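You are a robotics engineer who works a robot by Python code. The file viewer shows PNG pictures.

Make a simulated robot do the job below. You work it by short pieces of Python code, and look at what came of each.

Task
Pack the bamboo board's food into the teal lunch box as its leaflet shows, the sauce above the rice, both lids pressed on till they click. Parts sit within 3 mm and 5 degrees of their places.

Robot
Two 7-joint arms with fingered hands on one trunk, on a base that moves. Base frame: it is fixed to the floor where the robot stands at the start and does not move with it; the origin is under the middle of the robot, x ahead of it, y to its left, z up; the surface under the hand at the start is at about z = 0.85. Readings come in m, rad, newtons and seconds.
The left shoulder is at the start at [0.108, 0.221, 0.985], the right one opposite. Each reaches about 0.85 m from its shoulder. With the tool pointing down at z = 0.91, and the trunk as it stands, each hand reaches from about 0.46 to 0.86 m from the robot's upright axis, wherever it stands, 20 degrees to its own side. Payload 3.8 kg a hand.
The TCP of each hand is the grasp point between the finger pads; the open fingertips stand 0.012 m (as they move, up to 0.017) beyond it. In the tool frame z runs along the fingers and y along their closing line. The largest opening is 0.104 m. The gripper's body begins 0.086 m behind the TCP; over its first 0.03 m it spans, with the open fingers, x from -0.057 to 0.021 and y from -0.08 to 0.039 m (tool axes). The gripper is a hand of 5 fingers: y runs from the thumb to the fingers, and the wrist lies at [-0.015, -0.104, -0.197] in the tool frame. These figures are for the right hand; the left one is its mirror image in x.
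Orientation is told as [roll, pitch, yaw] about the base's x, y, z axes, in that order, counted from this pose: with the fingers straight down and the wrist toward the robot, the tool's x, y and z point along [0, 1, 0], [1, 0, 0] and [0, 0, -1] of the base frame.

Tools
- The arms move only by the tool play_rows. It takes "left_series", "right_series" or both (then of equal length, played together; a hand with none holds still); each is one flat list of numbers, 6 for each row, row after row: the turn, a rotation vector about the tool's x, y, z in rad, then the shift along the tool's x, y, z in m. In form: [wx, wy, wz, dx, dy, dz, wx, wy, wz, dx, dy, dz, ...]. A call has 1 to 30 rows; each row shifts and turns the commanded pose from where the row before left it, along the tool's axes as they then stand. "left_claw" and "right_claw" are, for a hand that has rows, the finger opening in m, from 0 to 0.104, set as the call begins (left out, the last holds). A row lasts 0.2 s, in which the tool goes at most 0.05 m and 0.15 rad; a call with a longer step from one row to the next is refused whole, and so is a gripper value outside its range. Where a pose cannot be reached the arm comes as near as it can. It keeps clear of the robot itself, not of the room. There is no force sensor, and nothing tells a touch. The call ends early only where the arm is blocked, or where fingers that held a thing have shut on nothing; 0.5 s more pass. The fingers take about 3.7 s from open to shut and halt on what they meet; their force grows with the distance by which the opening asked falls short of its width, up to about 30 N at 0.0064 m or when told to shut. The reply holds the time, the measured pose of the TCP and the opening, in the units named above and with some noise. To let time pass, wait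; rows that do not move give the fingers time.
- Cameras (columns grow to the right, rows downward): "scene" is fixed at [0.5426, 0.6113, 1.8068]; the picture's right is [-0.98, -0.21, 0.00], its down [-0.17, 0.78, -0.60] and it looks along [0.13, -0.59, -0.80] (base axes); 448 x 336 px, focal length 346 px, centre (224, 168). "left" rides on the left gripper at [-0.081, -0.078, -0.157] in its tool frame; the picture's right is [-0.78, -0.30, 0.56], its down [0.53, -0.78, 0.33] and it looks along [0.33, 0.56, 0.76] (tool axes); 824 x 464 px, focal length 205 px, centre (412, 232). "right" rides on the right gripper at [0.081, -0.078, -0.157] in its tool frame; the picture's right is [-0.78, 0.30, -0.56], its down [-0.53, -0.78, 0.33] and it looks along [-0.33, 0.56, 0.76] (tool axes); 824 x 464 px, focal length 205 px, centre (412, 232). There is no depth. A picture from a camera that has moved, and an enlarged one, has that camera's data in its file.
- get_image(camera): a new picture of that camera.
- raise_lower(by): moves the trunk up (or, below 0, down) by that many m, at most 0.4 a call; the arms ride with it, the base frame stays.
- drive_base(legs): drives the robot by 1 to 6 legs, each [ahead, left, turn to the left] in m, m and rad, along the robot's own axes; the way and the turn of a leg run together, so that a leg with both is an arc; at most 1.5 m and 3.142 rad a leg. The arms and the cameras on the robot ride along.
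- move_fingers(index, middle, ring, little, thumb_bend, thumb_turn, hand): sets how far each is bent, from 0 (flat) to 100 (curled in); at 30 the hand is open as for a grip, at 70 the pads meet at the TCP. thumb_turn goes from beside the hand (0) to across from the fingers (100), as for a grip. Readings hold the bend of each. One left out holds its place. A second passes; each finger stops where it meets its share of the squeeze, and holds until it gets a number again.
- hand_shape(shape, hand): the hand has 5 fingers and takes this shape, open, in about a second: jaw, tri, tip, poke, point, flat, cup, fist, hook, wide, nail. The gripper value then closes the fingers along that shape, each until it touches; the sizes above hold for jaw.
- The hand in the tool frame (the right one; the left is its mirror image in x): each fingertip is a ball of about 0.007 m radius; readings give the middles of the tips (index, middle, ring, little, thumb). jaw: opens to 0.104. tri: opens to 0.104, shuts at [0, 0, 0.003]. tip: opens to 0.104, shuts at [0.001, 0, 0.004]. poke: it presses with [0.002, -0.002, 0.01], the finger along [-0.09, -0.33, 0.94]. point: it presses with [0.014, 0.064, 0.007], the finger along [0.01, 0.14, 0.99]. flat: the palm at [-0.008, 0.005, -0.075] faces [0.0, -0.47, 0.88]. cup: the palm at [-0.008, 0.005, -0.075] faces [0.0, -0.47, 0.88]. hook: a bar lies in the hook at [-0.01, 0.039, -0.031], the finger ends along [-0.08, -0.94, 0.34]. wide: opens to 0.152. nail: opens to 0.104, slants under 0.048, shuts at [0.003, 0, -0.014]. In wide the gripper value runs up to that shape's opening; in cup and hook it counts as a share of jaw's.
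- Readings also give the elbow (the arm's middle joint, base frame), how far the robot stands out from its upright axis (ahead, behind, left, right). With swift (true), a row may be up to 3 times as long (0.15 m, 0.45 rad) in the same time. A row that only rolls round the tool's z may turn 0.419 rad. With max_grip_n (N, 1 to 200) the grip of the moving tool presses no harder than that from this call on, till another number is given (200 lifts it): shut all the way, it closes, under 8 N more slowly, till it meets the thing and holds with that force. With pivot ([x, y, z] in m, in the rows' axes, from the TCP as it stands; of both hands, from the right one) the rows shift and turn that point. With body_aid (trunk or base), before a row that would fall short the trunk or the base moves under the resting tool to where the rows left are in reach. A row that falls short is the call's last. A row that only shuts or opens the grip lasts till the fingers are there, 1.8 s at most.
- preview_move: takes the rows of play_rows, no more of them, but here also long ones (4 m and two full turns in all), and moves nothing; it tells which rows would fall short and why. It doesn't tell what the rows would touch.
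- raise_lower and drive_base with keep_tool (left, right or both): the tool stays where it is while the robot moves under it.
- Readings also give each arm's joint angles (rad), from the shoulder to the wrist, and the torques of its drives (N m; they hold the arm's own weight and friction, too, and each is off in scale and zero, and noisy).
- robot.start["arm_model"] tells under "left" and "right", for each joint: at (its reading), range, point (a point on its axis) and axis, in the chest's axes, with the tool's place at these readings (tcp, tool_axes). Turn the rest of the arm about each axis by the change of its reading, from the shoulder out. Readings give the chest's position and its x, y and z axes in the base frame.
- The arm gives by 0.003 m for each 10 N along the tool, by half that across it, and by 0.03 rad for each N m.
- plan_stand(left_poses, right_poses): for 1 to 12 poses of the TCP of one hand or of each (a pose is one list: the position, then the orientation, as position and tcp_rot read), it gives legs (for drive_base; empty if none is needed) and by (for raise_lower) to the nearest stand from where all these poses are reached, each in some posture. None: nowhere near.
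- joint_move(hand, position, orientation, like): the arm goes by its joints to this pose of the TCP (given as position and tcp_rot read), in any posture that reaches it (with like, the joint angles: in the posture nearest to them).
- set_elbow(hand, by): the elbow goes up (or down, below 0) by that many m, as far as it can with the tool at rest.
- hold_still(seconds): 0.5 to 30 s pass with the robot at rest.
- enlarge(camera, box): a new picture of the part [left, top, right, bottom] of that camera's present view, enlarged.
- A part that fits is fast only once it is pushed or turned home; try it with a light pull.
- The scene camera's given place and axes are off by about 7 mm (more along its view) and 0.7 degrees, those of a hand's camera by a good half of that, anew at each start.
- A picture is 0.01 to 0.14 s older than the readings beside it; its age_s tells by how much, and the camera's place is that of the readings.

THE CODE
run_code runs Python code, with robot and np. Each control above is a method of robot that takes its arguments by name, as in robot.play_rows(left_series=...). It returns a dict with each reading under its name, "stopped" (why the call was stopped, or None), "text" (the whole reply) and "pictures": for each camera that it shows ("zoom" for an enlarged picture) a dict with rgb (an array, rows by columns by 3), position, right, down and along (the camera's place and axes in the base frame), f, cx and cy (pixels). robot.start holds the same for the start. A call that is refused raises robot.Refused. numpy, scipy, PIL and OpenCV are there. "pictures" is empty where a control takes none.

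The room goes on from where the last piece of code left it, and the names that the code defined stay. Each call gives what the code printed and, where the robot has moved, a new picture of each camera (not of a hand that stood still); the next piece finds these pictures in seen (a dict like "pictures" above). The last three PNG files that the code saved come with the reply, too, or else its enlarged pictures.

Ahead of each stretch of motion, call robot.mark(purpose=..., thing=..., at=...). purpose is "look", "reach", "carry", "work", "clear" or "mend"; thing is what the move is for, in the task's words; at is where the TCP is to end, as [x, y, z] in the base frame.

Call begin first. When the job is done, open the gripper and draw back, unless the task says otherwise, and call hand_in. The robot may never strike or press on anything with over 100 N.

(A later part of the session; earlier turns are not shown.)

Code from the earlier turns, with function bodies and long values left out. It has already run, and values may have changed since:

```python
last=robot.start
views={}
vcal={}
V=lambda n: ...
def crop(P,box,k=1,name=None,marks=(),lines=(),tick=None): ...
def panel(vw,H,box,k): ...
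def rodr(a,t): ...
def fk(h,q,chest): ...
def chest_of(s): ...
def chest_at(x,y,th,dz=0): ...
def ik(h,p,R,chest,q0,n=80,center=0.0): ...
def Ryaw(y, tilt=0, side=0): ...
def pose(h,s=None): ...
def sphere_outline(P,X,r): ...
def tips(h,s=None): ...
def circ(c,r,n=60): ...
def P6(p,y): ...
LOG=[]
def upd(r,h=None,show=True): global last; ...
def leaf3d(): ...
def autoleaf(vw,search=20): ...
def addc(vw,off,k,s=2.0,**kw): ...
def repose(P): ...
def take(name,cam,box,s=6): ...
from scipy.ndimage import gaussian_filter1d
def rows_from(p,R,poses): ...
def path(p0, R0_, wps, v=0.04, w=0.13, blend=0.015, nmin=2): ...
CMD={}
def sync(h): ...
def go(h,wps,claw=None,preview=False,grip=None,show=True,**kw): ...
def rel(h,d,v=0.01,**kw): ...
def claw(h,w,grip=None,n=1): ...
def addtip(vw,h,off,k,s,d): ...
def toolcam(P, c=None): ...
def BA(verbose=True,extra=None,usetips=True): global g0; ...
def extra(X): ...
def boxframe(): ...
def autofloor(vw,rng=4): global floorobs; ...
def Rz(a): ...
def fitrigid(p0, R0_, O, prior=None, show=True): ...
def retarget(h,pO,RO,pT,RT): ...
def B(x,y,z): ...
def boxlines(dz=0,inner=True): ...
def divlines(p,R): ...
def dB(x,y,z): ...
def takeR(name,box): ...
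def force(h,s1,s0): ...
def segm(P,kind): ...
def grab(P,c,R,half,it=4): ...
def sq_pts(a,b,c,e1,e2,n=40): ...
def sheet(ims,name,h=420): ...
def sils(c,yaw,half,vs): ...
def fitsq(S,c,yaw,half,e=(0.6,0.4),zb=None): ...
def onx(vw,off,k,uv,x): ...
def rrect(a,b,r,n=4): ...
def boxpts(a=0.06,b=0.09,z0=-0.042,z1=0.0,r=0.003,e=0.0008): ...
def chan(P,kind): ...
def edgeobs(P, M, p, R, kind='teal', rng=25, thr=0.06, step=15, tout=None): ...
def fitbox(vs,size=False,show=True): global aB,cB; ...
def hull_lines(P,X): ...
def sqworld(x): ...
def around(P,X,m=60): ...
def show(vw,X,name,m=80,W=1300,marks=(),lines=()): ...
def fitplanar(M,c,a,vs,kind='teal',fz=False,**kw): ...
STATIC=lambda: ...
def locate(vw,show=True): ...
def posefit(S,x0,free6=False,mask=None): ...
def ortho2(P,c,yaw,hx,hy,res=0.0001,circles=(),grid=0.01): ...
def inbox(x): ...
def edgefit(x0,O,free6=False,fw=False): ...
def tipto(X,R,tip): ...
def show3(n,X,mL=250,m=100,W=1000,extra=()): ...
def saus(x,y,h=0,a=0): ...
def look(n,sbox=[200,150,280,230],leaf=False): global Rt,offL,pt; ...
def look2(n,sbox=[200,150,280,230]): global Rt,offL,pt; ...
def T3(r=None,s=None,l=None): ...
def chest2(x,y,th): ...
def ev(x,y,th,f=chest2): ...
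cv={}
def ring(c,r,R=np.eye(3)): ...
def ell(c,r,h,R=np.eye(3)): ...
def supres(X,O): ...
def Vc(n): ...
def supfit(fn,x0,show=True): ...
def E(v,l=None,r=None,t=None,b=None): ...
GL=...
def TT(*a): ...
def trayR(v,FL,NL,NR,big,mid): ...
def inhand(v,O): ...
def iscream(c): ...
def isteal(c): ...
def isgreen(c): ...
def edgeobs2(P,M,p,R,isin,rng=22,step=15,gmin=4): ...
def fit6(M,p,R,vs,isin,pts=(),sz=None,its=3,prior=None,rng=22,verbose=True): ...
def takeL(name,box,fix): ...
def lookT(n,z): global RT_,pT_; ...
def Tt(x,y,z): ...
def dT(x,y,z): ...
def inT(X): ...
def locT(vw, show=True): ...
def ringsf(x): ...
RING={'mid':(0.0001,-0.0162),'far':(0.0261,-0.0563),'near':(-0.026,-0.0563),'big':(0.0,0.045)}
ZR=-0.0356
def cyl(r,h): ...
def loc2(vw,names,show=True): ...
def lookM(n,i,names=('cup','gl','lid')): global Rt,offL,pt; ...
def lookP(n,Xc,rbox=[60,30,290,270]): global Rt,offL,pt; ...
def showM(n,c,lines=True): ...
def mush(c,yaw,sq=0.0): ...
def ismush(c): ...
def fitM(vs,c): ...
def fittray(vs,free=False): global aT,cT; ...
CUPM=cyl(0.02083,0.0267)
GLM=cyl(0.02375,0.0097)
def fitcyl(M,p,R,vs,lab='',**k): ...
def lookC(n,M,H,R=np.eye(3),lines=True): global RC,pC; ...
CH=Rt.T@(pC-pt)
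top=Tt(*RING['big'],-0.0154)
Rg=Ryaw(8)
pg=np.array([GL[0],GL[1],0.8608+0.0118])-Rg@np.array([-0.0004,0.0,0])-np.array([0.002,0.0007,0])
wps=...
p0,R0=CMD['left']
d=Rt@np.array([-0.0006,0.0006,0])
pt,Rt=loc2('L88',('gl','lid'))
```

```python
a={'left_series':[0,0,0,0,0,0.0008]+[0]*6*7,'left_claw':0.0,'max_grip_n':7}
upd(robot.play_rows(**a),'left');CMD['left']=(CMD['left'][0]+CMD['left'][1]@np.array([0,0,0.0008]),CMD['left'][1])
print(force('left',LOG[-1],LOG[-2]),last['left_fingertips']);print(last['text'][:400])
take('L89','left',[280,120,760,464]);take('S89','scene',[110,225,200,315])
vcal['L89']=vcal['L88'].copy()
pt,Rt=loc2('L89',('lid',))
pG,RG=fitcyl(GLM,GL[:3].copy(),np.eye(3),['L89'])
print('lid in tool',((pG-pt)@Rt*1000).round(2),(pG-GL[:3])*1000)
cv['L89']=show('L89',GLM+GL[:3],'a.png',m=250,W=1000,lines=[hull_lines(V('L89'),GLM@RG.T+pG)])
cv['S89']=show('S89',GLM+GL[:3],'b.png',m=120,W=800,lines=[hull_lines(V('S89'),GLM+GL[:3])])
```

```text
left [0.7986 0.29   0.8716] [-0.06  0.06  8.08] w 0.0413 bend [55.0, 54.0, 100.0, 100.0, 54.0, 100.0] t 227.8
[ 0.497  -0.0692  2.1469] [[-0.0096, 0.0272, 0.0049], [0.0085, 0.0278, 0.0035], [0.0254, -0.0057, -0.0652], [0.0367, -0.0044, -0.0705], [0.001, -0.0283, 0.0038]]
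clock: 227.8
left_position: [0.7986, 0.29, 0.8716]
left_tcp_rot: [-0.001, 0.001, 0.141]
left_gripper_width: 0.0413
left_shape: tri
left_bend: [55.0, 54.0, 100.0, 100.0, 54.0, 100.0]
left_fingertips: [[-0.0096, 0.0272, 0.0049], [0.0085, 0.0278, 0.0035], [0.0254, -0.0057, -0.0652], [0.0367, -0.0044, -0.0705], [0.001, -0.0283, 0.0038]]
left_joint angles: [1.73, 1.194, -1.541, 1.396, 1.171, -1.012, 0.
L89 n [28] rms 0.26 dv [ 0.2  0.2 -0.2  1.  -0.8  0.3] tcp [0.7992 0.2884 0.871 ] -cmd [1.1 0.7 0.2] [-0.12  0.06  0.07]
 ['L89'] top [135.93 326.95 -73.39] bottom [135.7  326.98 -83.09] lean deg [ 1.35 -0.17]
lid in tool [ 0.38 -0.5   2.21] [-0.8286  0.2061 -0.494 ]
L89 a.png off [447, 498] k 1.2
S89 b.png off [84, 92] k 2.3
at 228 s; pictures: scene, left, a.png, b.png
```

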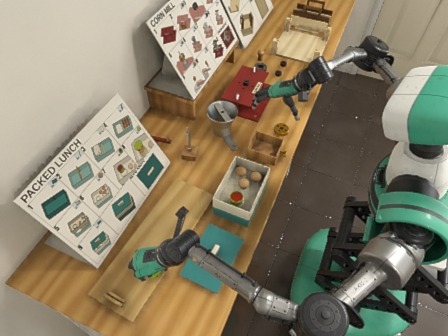

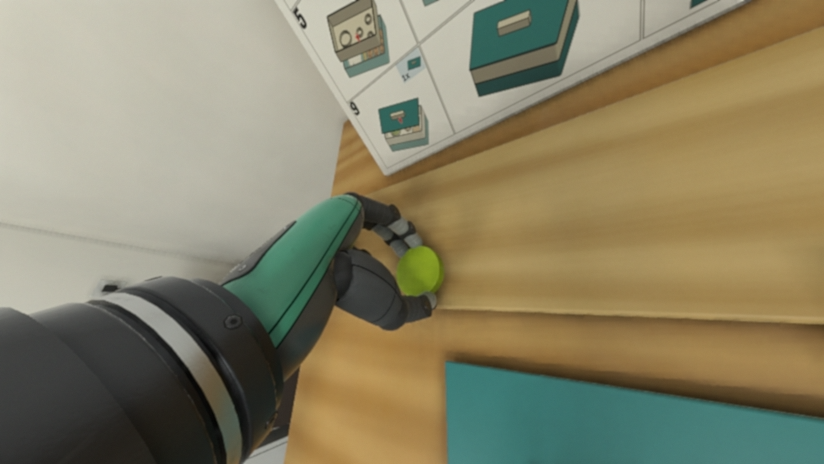

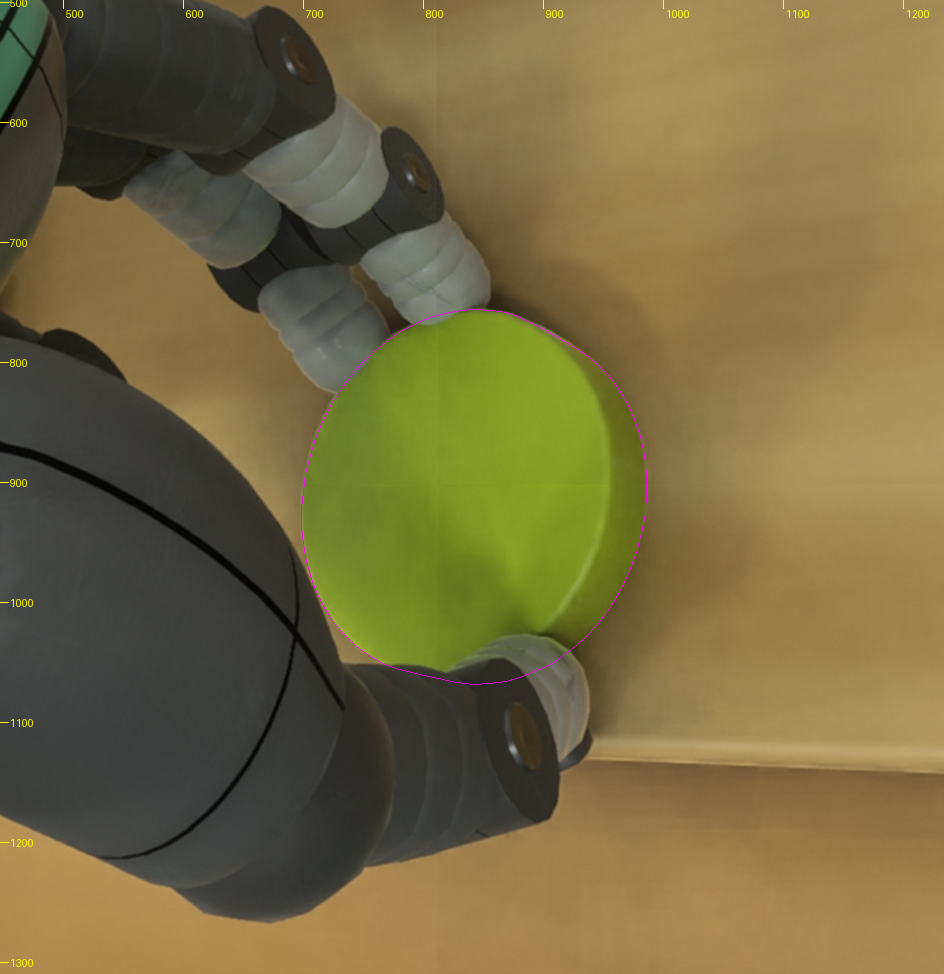

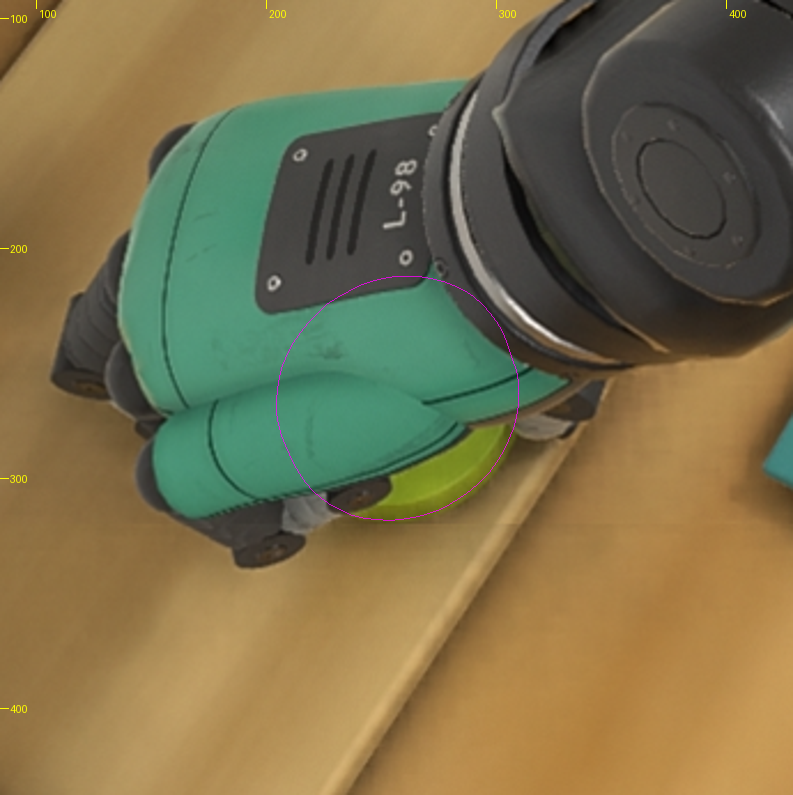

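```python
GH=np.array([0.0002,-0.0005,0.0020])
p0,R0=CMD['left']
tgt=Tt(0.0002,0.0453,-0.0148+0.0097+0.007)-R0@GH-np.array([0.0003,0,-0.0003])
robot.mark(purpose='carry',thing='green lid of the sauce cup',at=tgt.tolist())
wps=[(p0+[0,0,0.015],R0,0.008),(p0+[-0.015,-0.02,0.085],R0,0.03),(tgt+[0.01,0.012,0.04],R0,0.04),(tgt+[0,0,0.018],R0,0.015),(tgt,R0,0.01)]
go('left',wps,blend=0.015)
lookP(90,GH,rbox=[0,0,290,270])
c=pt+Rt@GH
fitcyl(GLM,c,np.eye(3),['L90']);pG,RG=fitcyl(GLM,c,np.eye(3),['L90','R90','S90'],its=4);print('in tool',((pG-pt)@Rt*1000).round(2))
top=Tt(0.0002,0.0453,-0.0148)
for v,nm,m in zip(['L90','R90','S90'],['a.png','b.png','c.png'],[200,200,80]):
    X=GLM@RG.T+pG;cv[v]=show(v,X,nm,m=m,W=1000,lines=[hull_lines(V(v),X),ring(top,0.02083)])
```

```text
left [0.6069 0.0439 0.946 ] [-0.06  0.06  8.08] w 0.0421 bend [55.0, 54.0, 100.0, 100.0, 53.0, 100.0] t 231.8
  rows 17 err mm [ 0.5  1.7 -0.4] deg [-0.06  0.05  0.08] tq [10.53, -2.05, 7.68, -0.26, -0.7, -0.01, -0.04]
L90 n 133 mad 0.08 dv [-0.3  2.3  0.2 -0.1 -0.7  0.2] tcp in tray [ 0.93 46.57  3.86] -cmd [ 0.8  1.2 -0.3] [-0.19  0.13  0.02]
held centre in tray [ 0.38 46.58  1.86] tips [[29.76, 46.98, -1.08], [-26.07, 34.77, 0.95]]
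 ['L90'] top [ 0.12 45.72  2.36] bottom [-0.3  45.78 -7.33] lean deg [ 2.48 -0.32]
 ['L90', 'R90', 'S90'] top [ 0.11 46.18  1.8 ] bottom [-0.03 46.21 -7.9 ] lean deg [ 0.82 -0.17]
in tool [-0.08 -0.9   2.07]
L90 a.png off [800, 735] k 1.4
R90 b.png off [-950, -224] k 0.7
S90 c.png off [93, 233] k 3.9
at 232 s; pictures: scene, left, a.png, b.png, c.png
```

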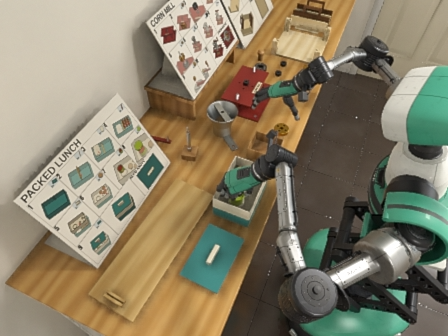

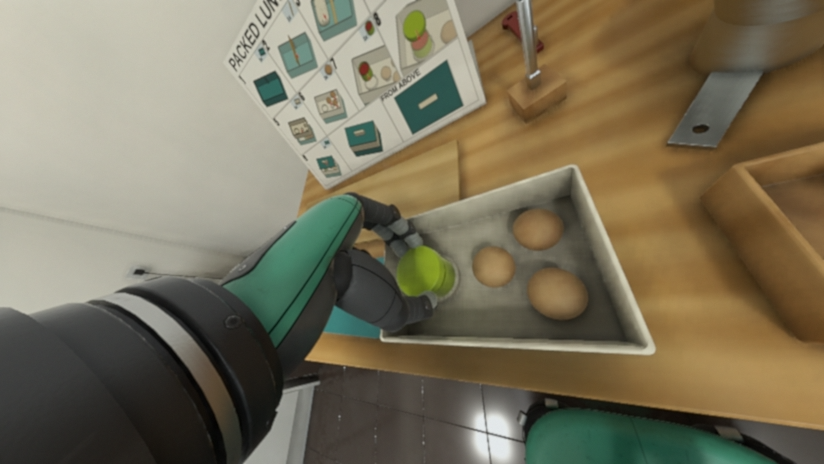

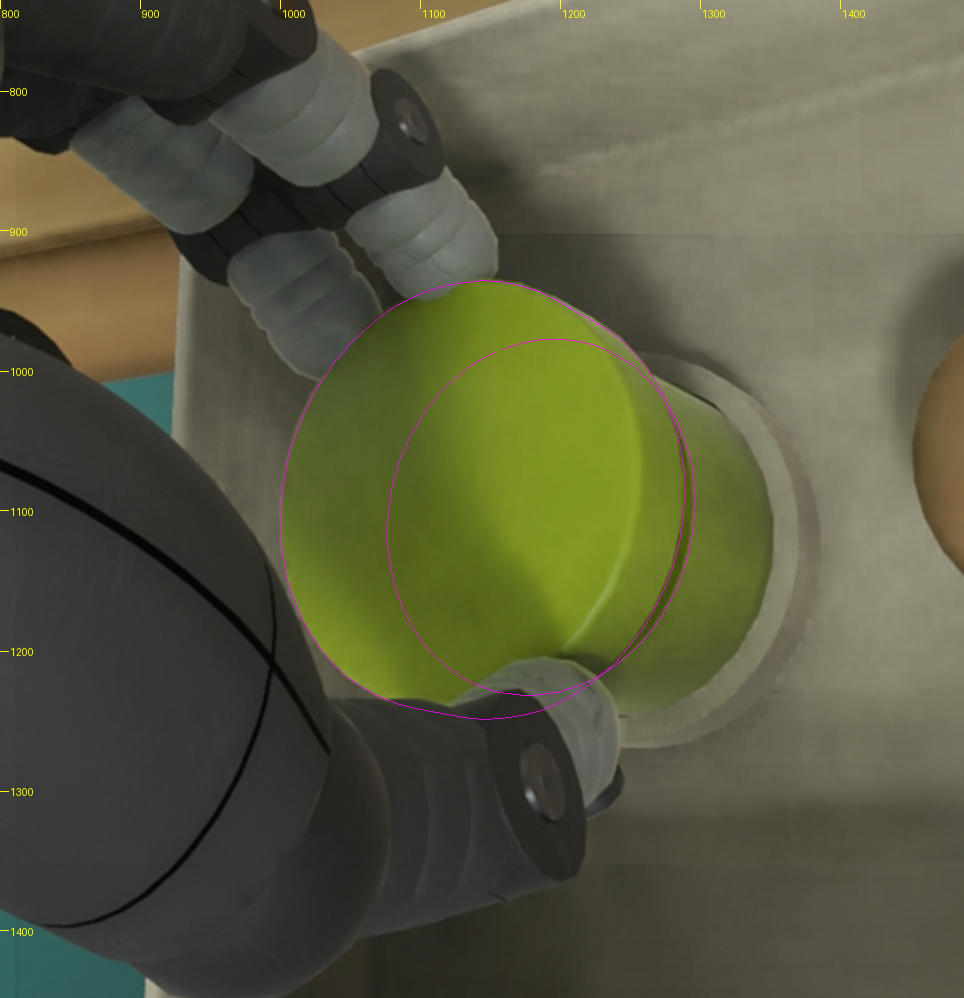

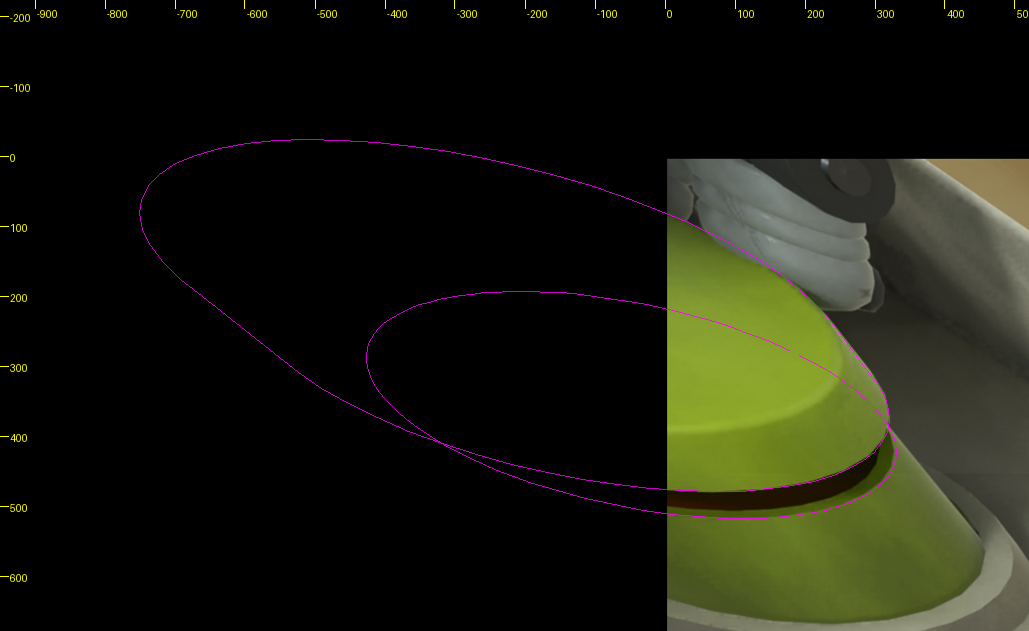

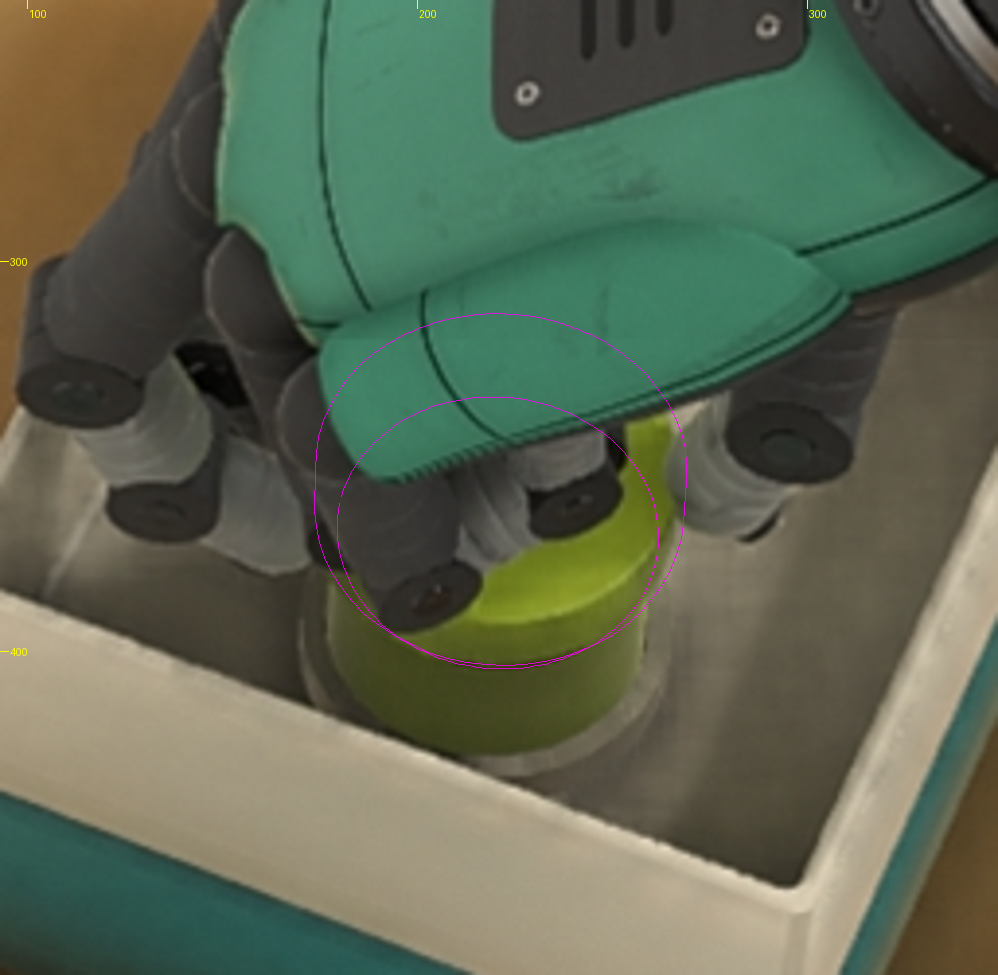

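```python
p0,R0=CMD['left']
go('left',[(p0+dT(0.0001,-0.0008,-0.0058),R0,0.006)])
GH=np.array([0.0,-0.0008,0.0020])
def lookG(n):
    global pG,RG
    lookP(n,GH,rbox=[0,0,290,270]);vs=[k+str(n) for k in 'LRS']
    c=pt+Rt@GH
    pG,RG=fitcyl(GLM,c,np.eye(3),vs[:2],its=4);print('in tool',((pG-pt)@Rt*1000).round(2))
    for v,nm,m in zip(vs,['a.png','b.png','c.png'],[200,200,80]):
        X=GLM@RG.T+pG;cv[v]=show(v,X if v[0]!='R' else X[(X-pG)@dT(1,-0.6,0)>0],nm,m=m,W=1000,lines=[hull_lines(V(v),X),ring(top,0.02083)])
lookG(91)
```

```text
left [0.6071 0.0436 0.9412] [-0.06  0.06  8.08] w 0.0425 bend [55.0, 54.0, 100.0, 100.0, 52.0, 100.0] t 232.5
  rows 2 err mm [0.7 2.2 0.6] deg [-0.06  0.05  0.08] tq [10.49, -0.97, 7.82, -0.05, -0.67, 0.11, -0.04]
L91 n 137 mad 0.11 dv [-0.7  2.8  0.9  0.5 -0.3  0.1] tcp in tray [ 0.86 45.67 -1.67] -cmd [ 0.6  1.2 -0.1] [-0.17  0.16  0.01]
held centre in tray [ 0.11 45.39 -3.67] tips [[29.69, 46.07, -6.63], [-26.36, 35.08, -3.47]]
 ['L91', 'R91'] top [-0.2  45.02 -3.16] bottom [ -0.47  45.27 -12.86] lean deg [ 1.61 -1.47]
in tool [-0.25 -1.22  1.5 ]
L91 a.png off [797, 736] k 1.4
R91 b.png off [-395, -134] k 1.0
S91 c.png off [94, 238] k 3.9
at 233 s; pictures: scene, left, a.png, b.png, c.png
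```

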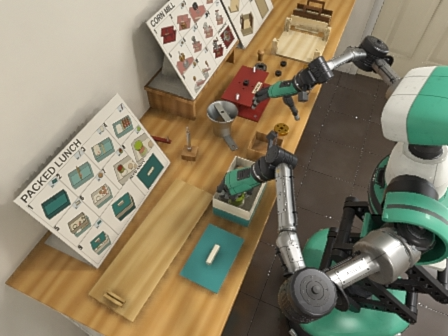

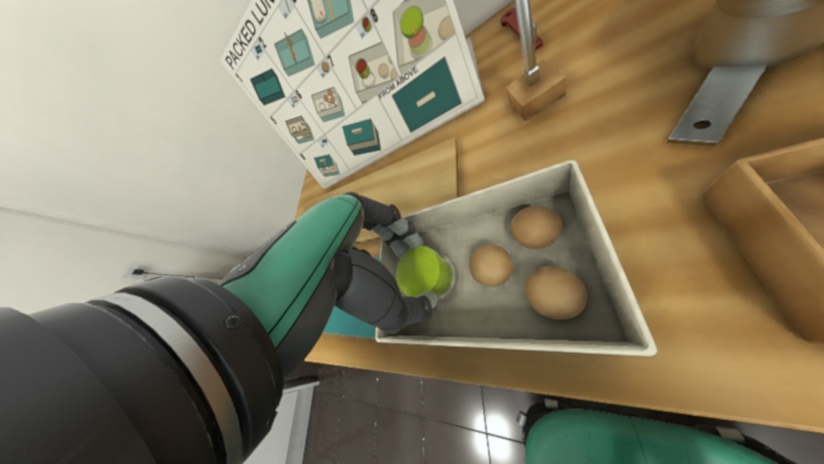

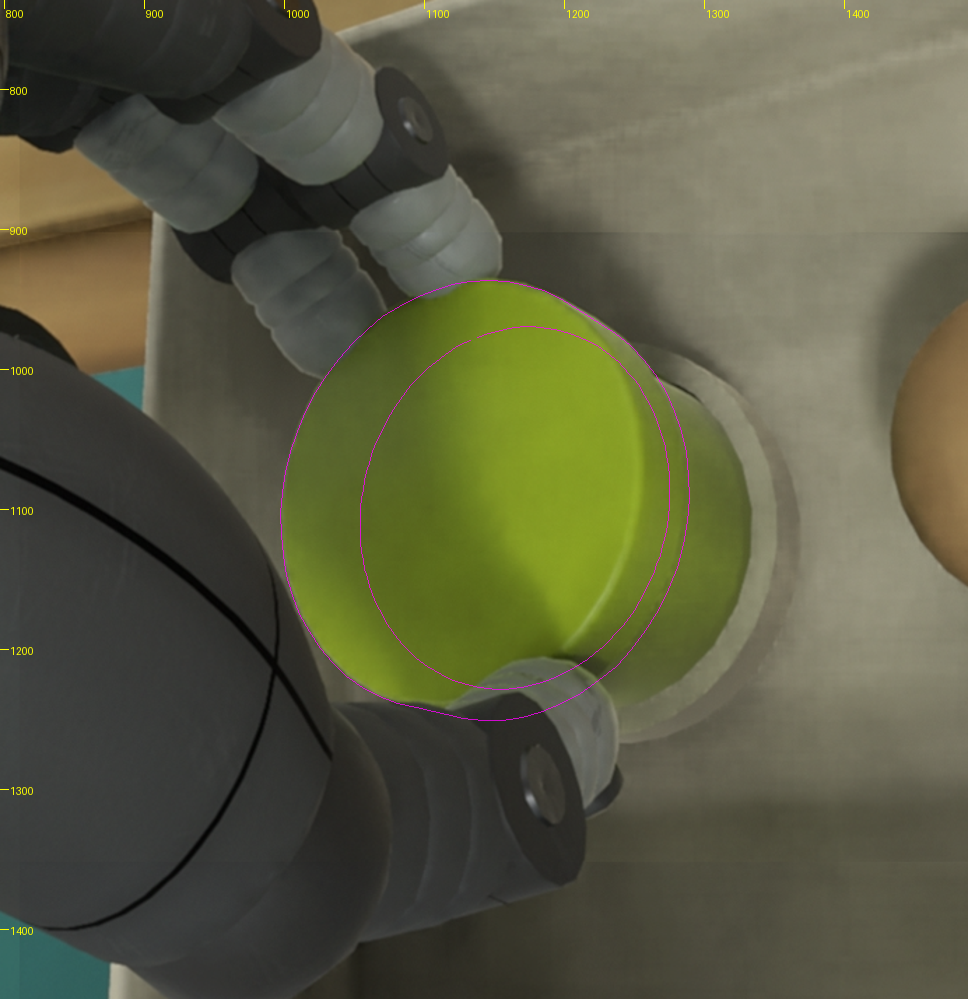

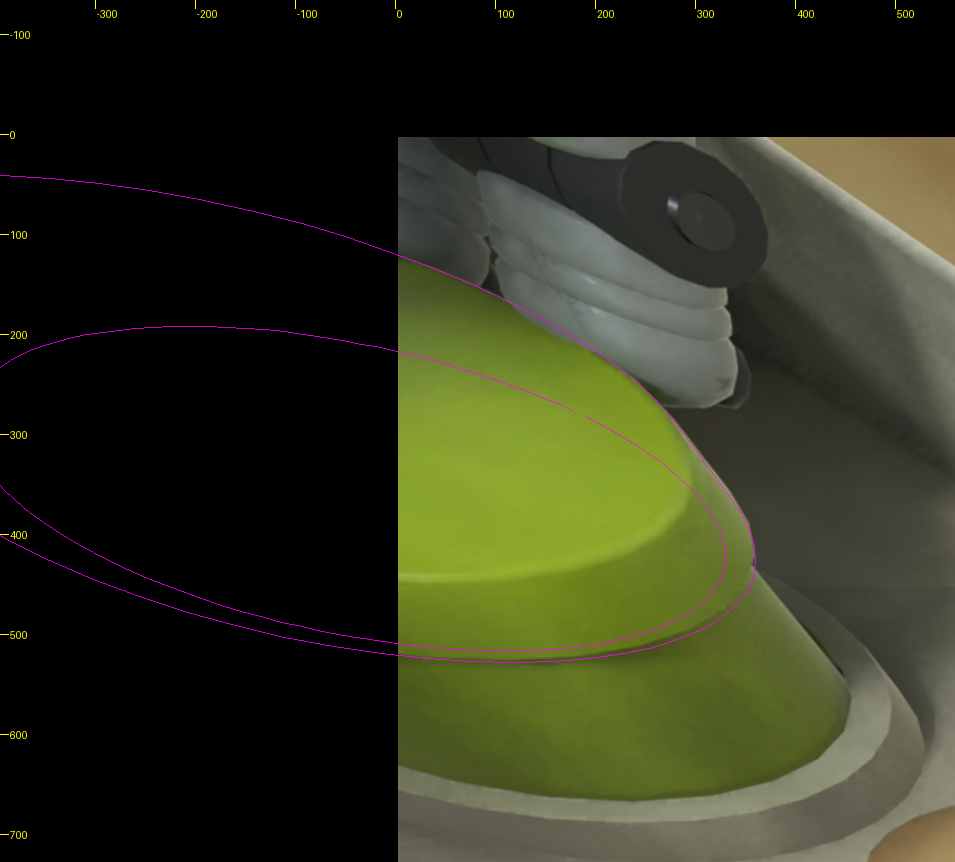

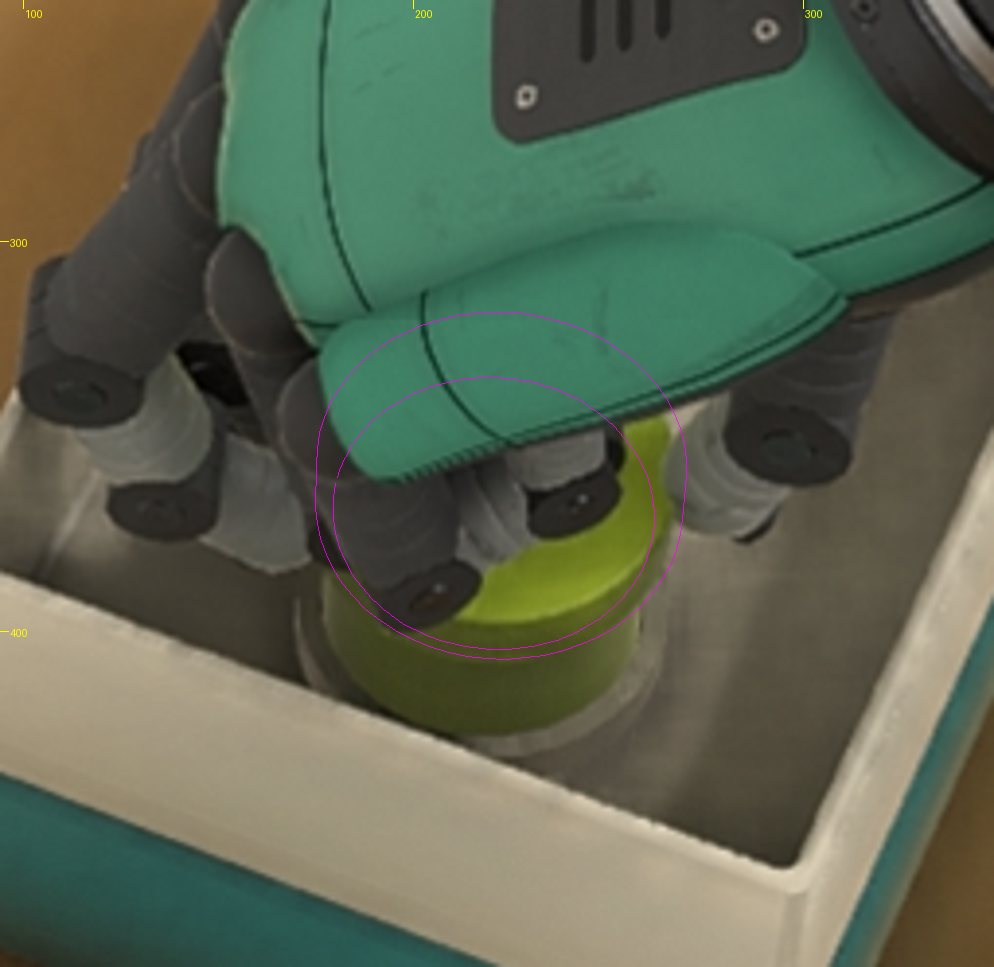

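```python
S0=LOG[-1]
p0,R0=CMD['left']
go('left',[(p0+dT(0.0003,0,-0.001),R0,0.003),(p0+dT(0.0003,0,-0.0065),R0,0.003)],blend=0)
print('F',force('left',LOG[-1],S0),last['left_fingertips'])
lookG(92)
```

```text
left [0.6066 0.0431 0.9348] [-0.06  0.06  8.08] w 0.0424 bend [55.0, 54.0, 100.0, 100.0, 52.0, 100.0] t 233.5
  rows 3 err mm [-0.   1.8  0.7] deg [-0.06  0.05  0.08] tq [10.54, -1.88, 7.47, -0.05, -0.68, -0.1, -0.04]
F [ 0.2507 -0.5829  0.2421] [[-0.0096, 0.0272, 0.0049], [0.0077, 0.0271, 0.0045], [0.025, -0.0041, -0.0665], [0.0367, -0.0044, -0.0705], [-0.0005, -0.0292, 0.0019]]
L92 n 137 mad 0.09 dv [-1.1  1.9  0.8  1.1 -0.6  0.9] tcp in tray [ 1.1  44.98 -8.93] -cmd [ 0.4  0.5 -0.8] [-0.15  0.17  0.02]
held centre in tray [  0.35  44.7  -10.93] tips [[29.93, 45.39, -13.9], [-26.12, 34.39, -10.73]]
 ['L92', 'R92'] top [  0.45  45.03 -10.88] bottom [  0.11  45.12 -20.58] lean deg [ 1.98 -0.56]
in tool [ 0.28 -0.59  1.95]
L92 a.png off [797, 735] k 1.4
R92 b.png off [-306, -51] k 1.1
S92 c.png off [93, 245] k 3.9
at 234 s; pictures: scene, left, a.png, b.png, c.png
```

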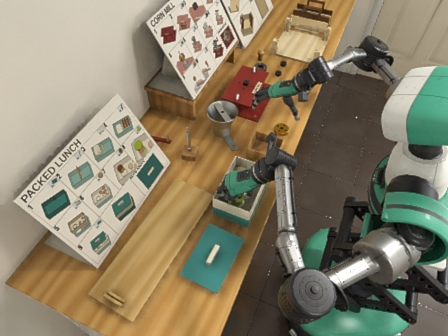

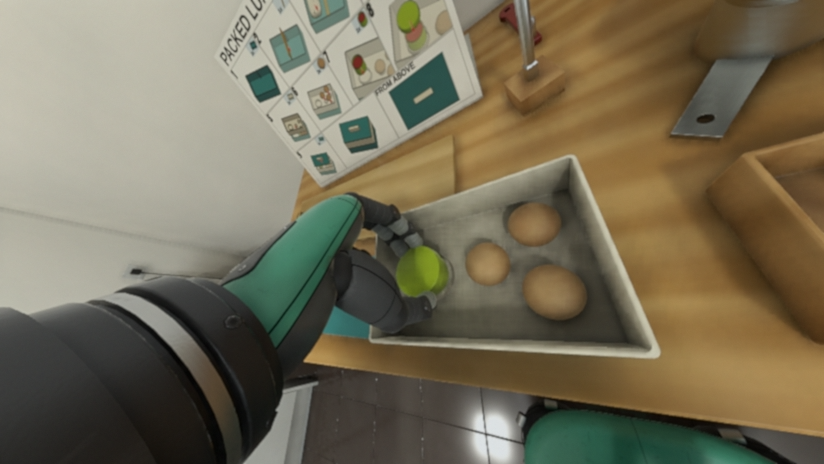

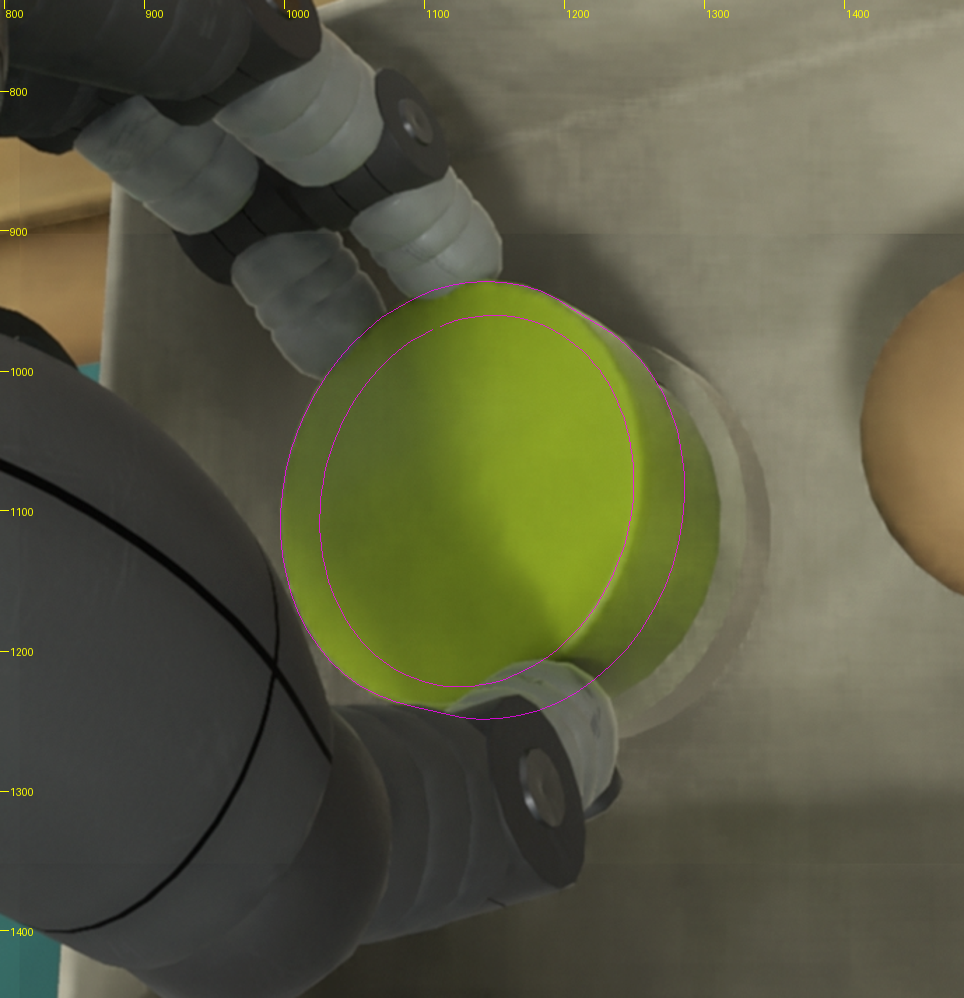

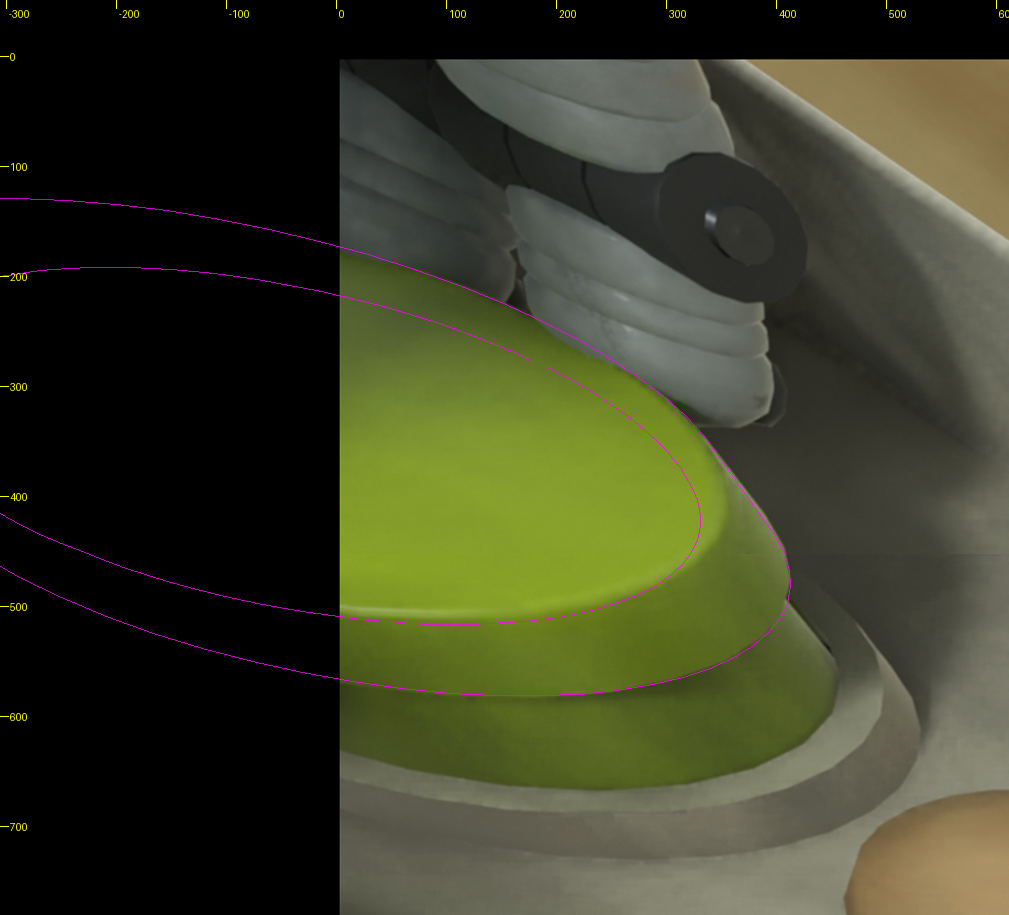

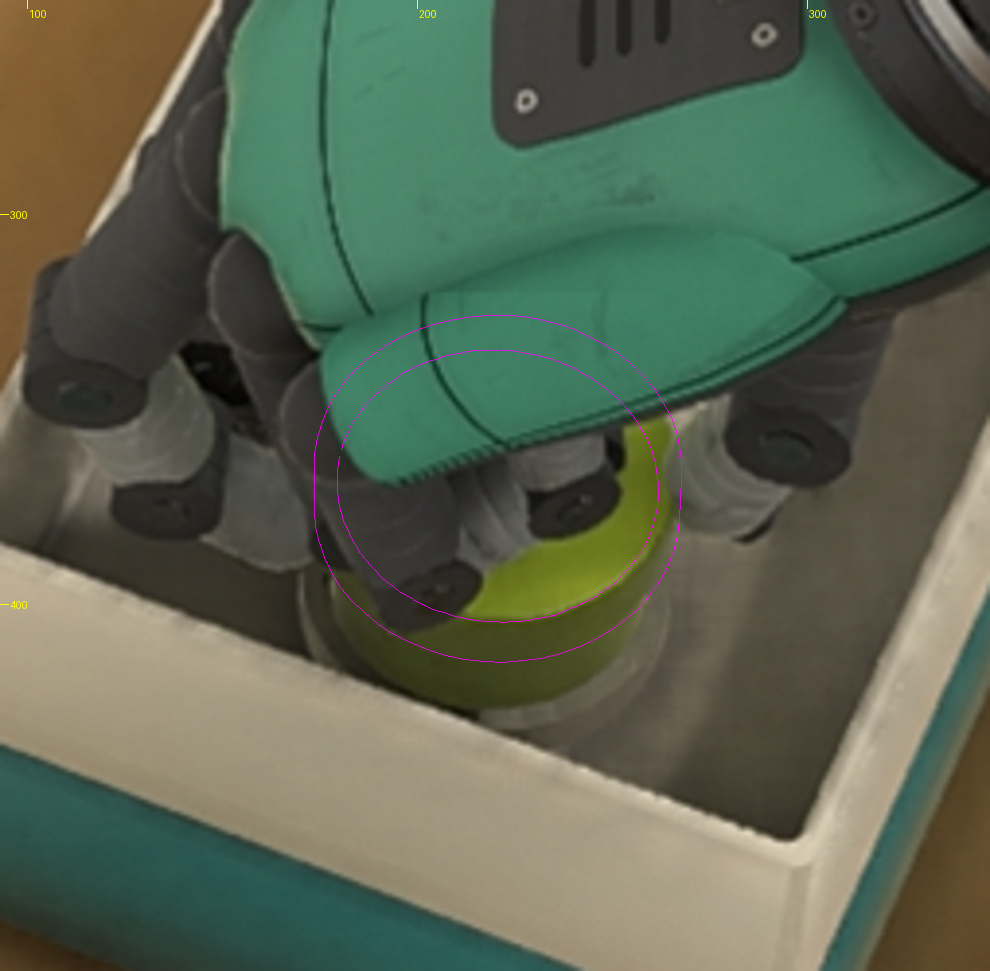

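```python
S0=LOG[-1]
p0,R0=CMD['left'];PG0=p0.copy()
robot.mark(purpose='work',thing='press the green lid onto the sauce cup',at=(p0+[0,0,-0.007]).tolist())
go('left',[(p0+dT(0,0,-0.004),R0,0.001)],claw=0.0,grip=18)
print('F',force('left',LOG[-1],S0),last['left_fingertips'])
lookG(93)
```

```text
left [0.6066 0.0435 0.9339] [-0.17 -0.17  7.96] w 0.0393 bend [55.0, 55.0, 100.0, 100.0, 55.0, 100.0] t 234.6
  rows 5 err mm [-0.   2.2  3.8] deg [-0.15 -0.19 -0.04] tq [9.17, -1.74, 6.26, -0.24, -0.16, -0.03, -0.12]
F [0.021  0.4257 3.5676] [[-0.0073, 0.0256, 0.004], [0.0077, 0.0271, 0.0045], [0.0249, -0.0056, -0.0667], [0.0367, -0.0044, -0.0705], [0.0006, -0.0292, 0.0024]]
L93 n 135 mad 0.08 dv [-2.2  1.8 -0.6  1.5 -0.8  0.1] tcp in tray [ 0.89 44.28 -9.46] -cmd [ 0.  -0.1  2.6] [-0.22 -0.06  0.04]
held centre in tray [  0.14  43.99 -11.47] tips [[27.44, 46.3, -13.43], [-26.7, 34.7, -11.88]]
 ['L93', 'R93'] top [-1.95 38.05 -5.92] bottom [ -2.66  39.6  -15.47] lean deg [ 4.16 -9.14]
in tool [-4.87 -4.82 -3.53]
L93 a.png off [794, 735] k 1.4
R93 b.png off [-313, -64] k 1.1
S93 c.png off [103, 236] k 3.9
at 235 s; pictures: scene, left, a.png, b.png, c.png
```

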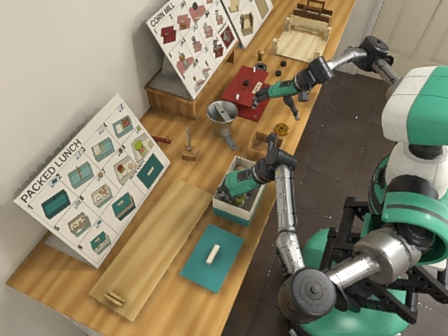

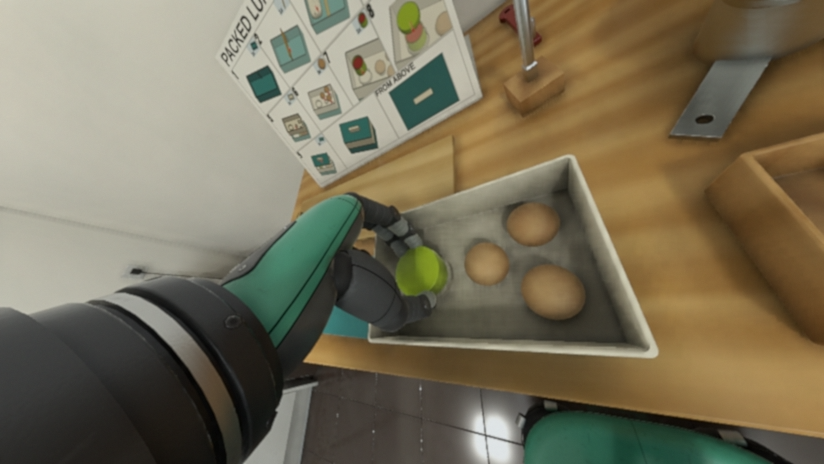

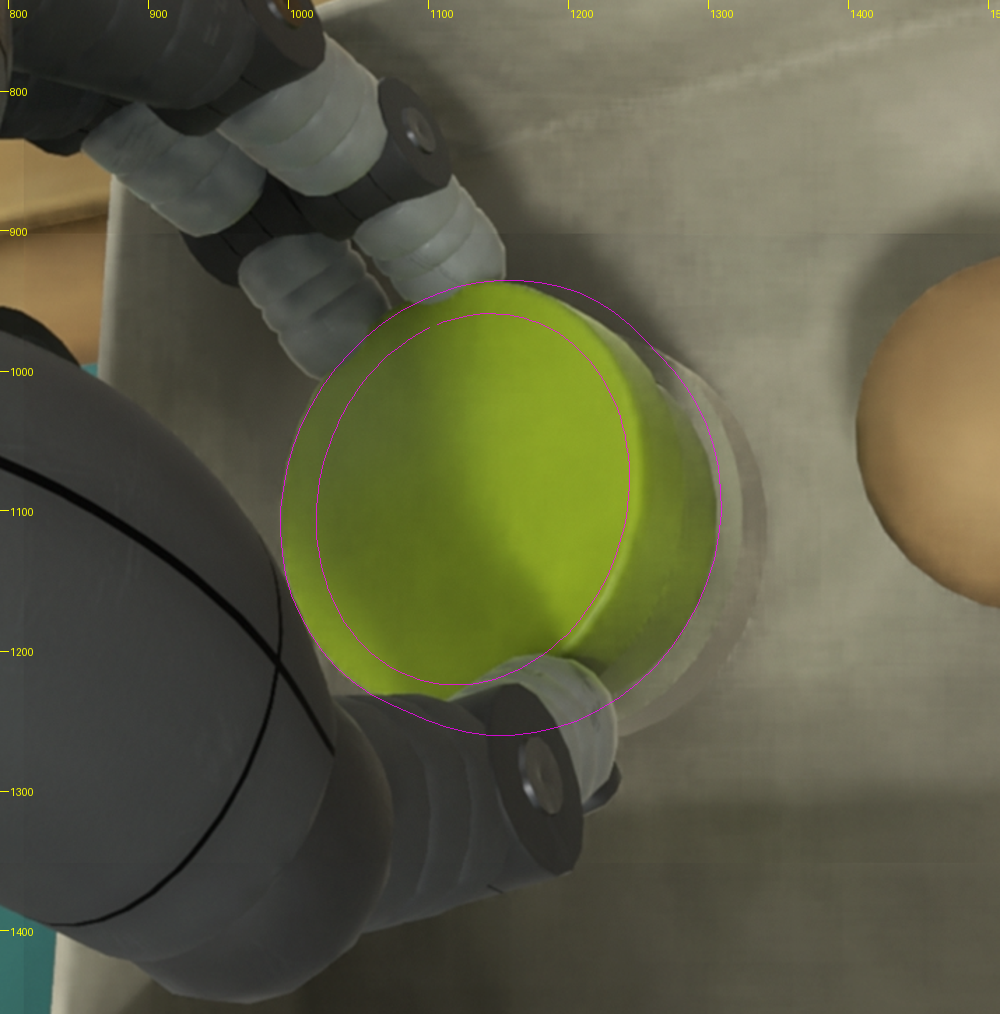

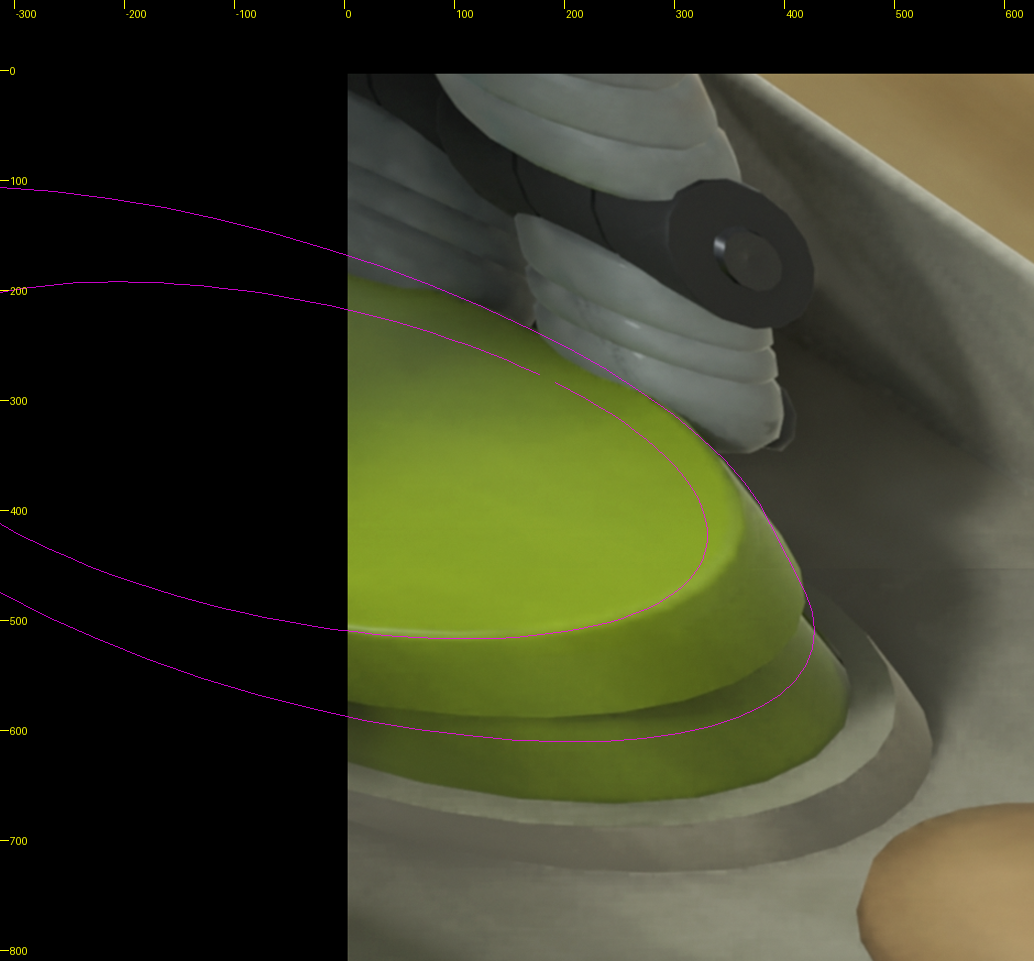

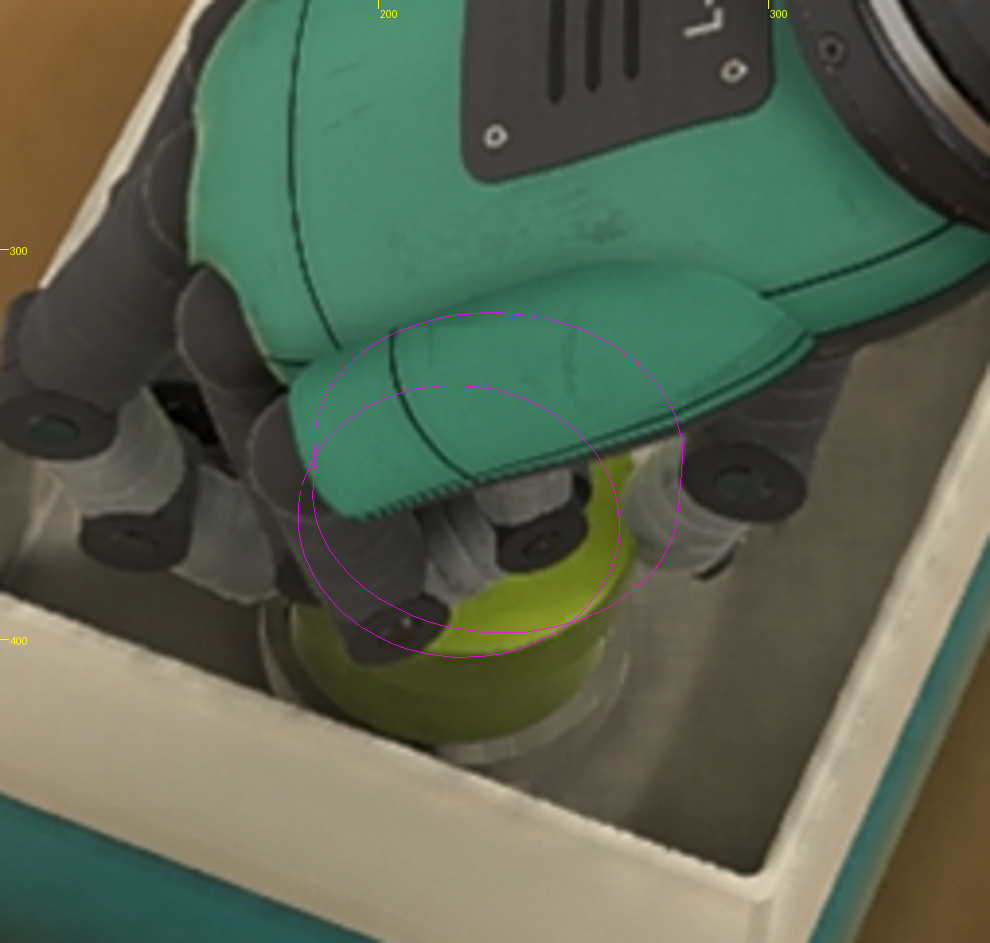

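```python
def edgeR(v,cols=(130,190),rows=(545,640)):
    im=views[v]['rgb'].astype(float)[rows[0]:rows[1],cols[0]:cols[1],1].mean(1);g=-np.gradient(gaussian_filter1d(im,1.2));i=int(np.argmax(g))
    j=np.arange(max(i-3,0),min(i+4,len(g)));w=np.clip(g[j],0,None);return round(rows[0]+(j*w).sum()/w.sum(),2)
print(edgeR('R92'),edgeR('R93'),edgeR('R92',(200,260),(700,760)),edgeR('R93',(200,260),(700,760)))
p0,R0=CMD['left']
go('left',[(p0+dT(0,0,-0.006),R0,0.002)])
print('F',force('left',LOG[-1],S0),last['left_fingertips'])
lookP(94,GH,rbox=[0,0,290,270]);print(edgeR('R94'))
def trio(n):
    for v,nm,m in zip([k+str(n) for k in 'LRS'],['a.png','b.png','c.png'],[200,200,80]):
        X=GLM+top+[0,0,0.003];cv[v]=show(v,X if v[0]!='R' else X[(X-top)@dT(1,-0.6,0)>0],nm,m=m,W=900,lines=[])
trio(94)
```

```text
581.91 587.46 715.98 705.74
left [0.6057 0.0418 0.9295] [-0.52 -0.29  8.02] w 0.039 bend [55.0, 55.0, 100.0, 100.0, 55.0, 100.0] t 235.8
  rows 4 err mm [-0.9  0.5  5.4] deg [-0.47 -0.36  0.02] tq [6.64, -0.83, 4.12, 0.37, 0.29, -0.02, -0.09]
F [-0.3267  0.7657  9.1362] [[-0.0073, 0.0256, 0.004], [0.007, 0.0261, 0.004], [0.0249, -0.0056, -0.0667], [0.0367, -0.0044, -0.0705], [0.0006, -0.0292, 0.0024]]

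Python died in this piece (out of memory, or a crash in a library). The names are as they were before it; the robot is as its last call left it.
at 236 s; pictures: scene, left, 3397_zoom.png, 3398_zoom.png, 3399_zoom.png
```

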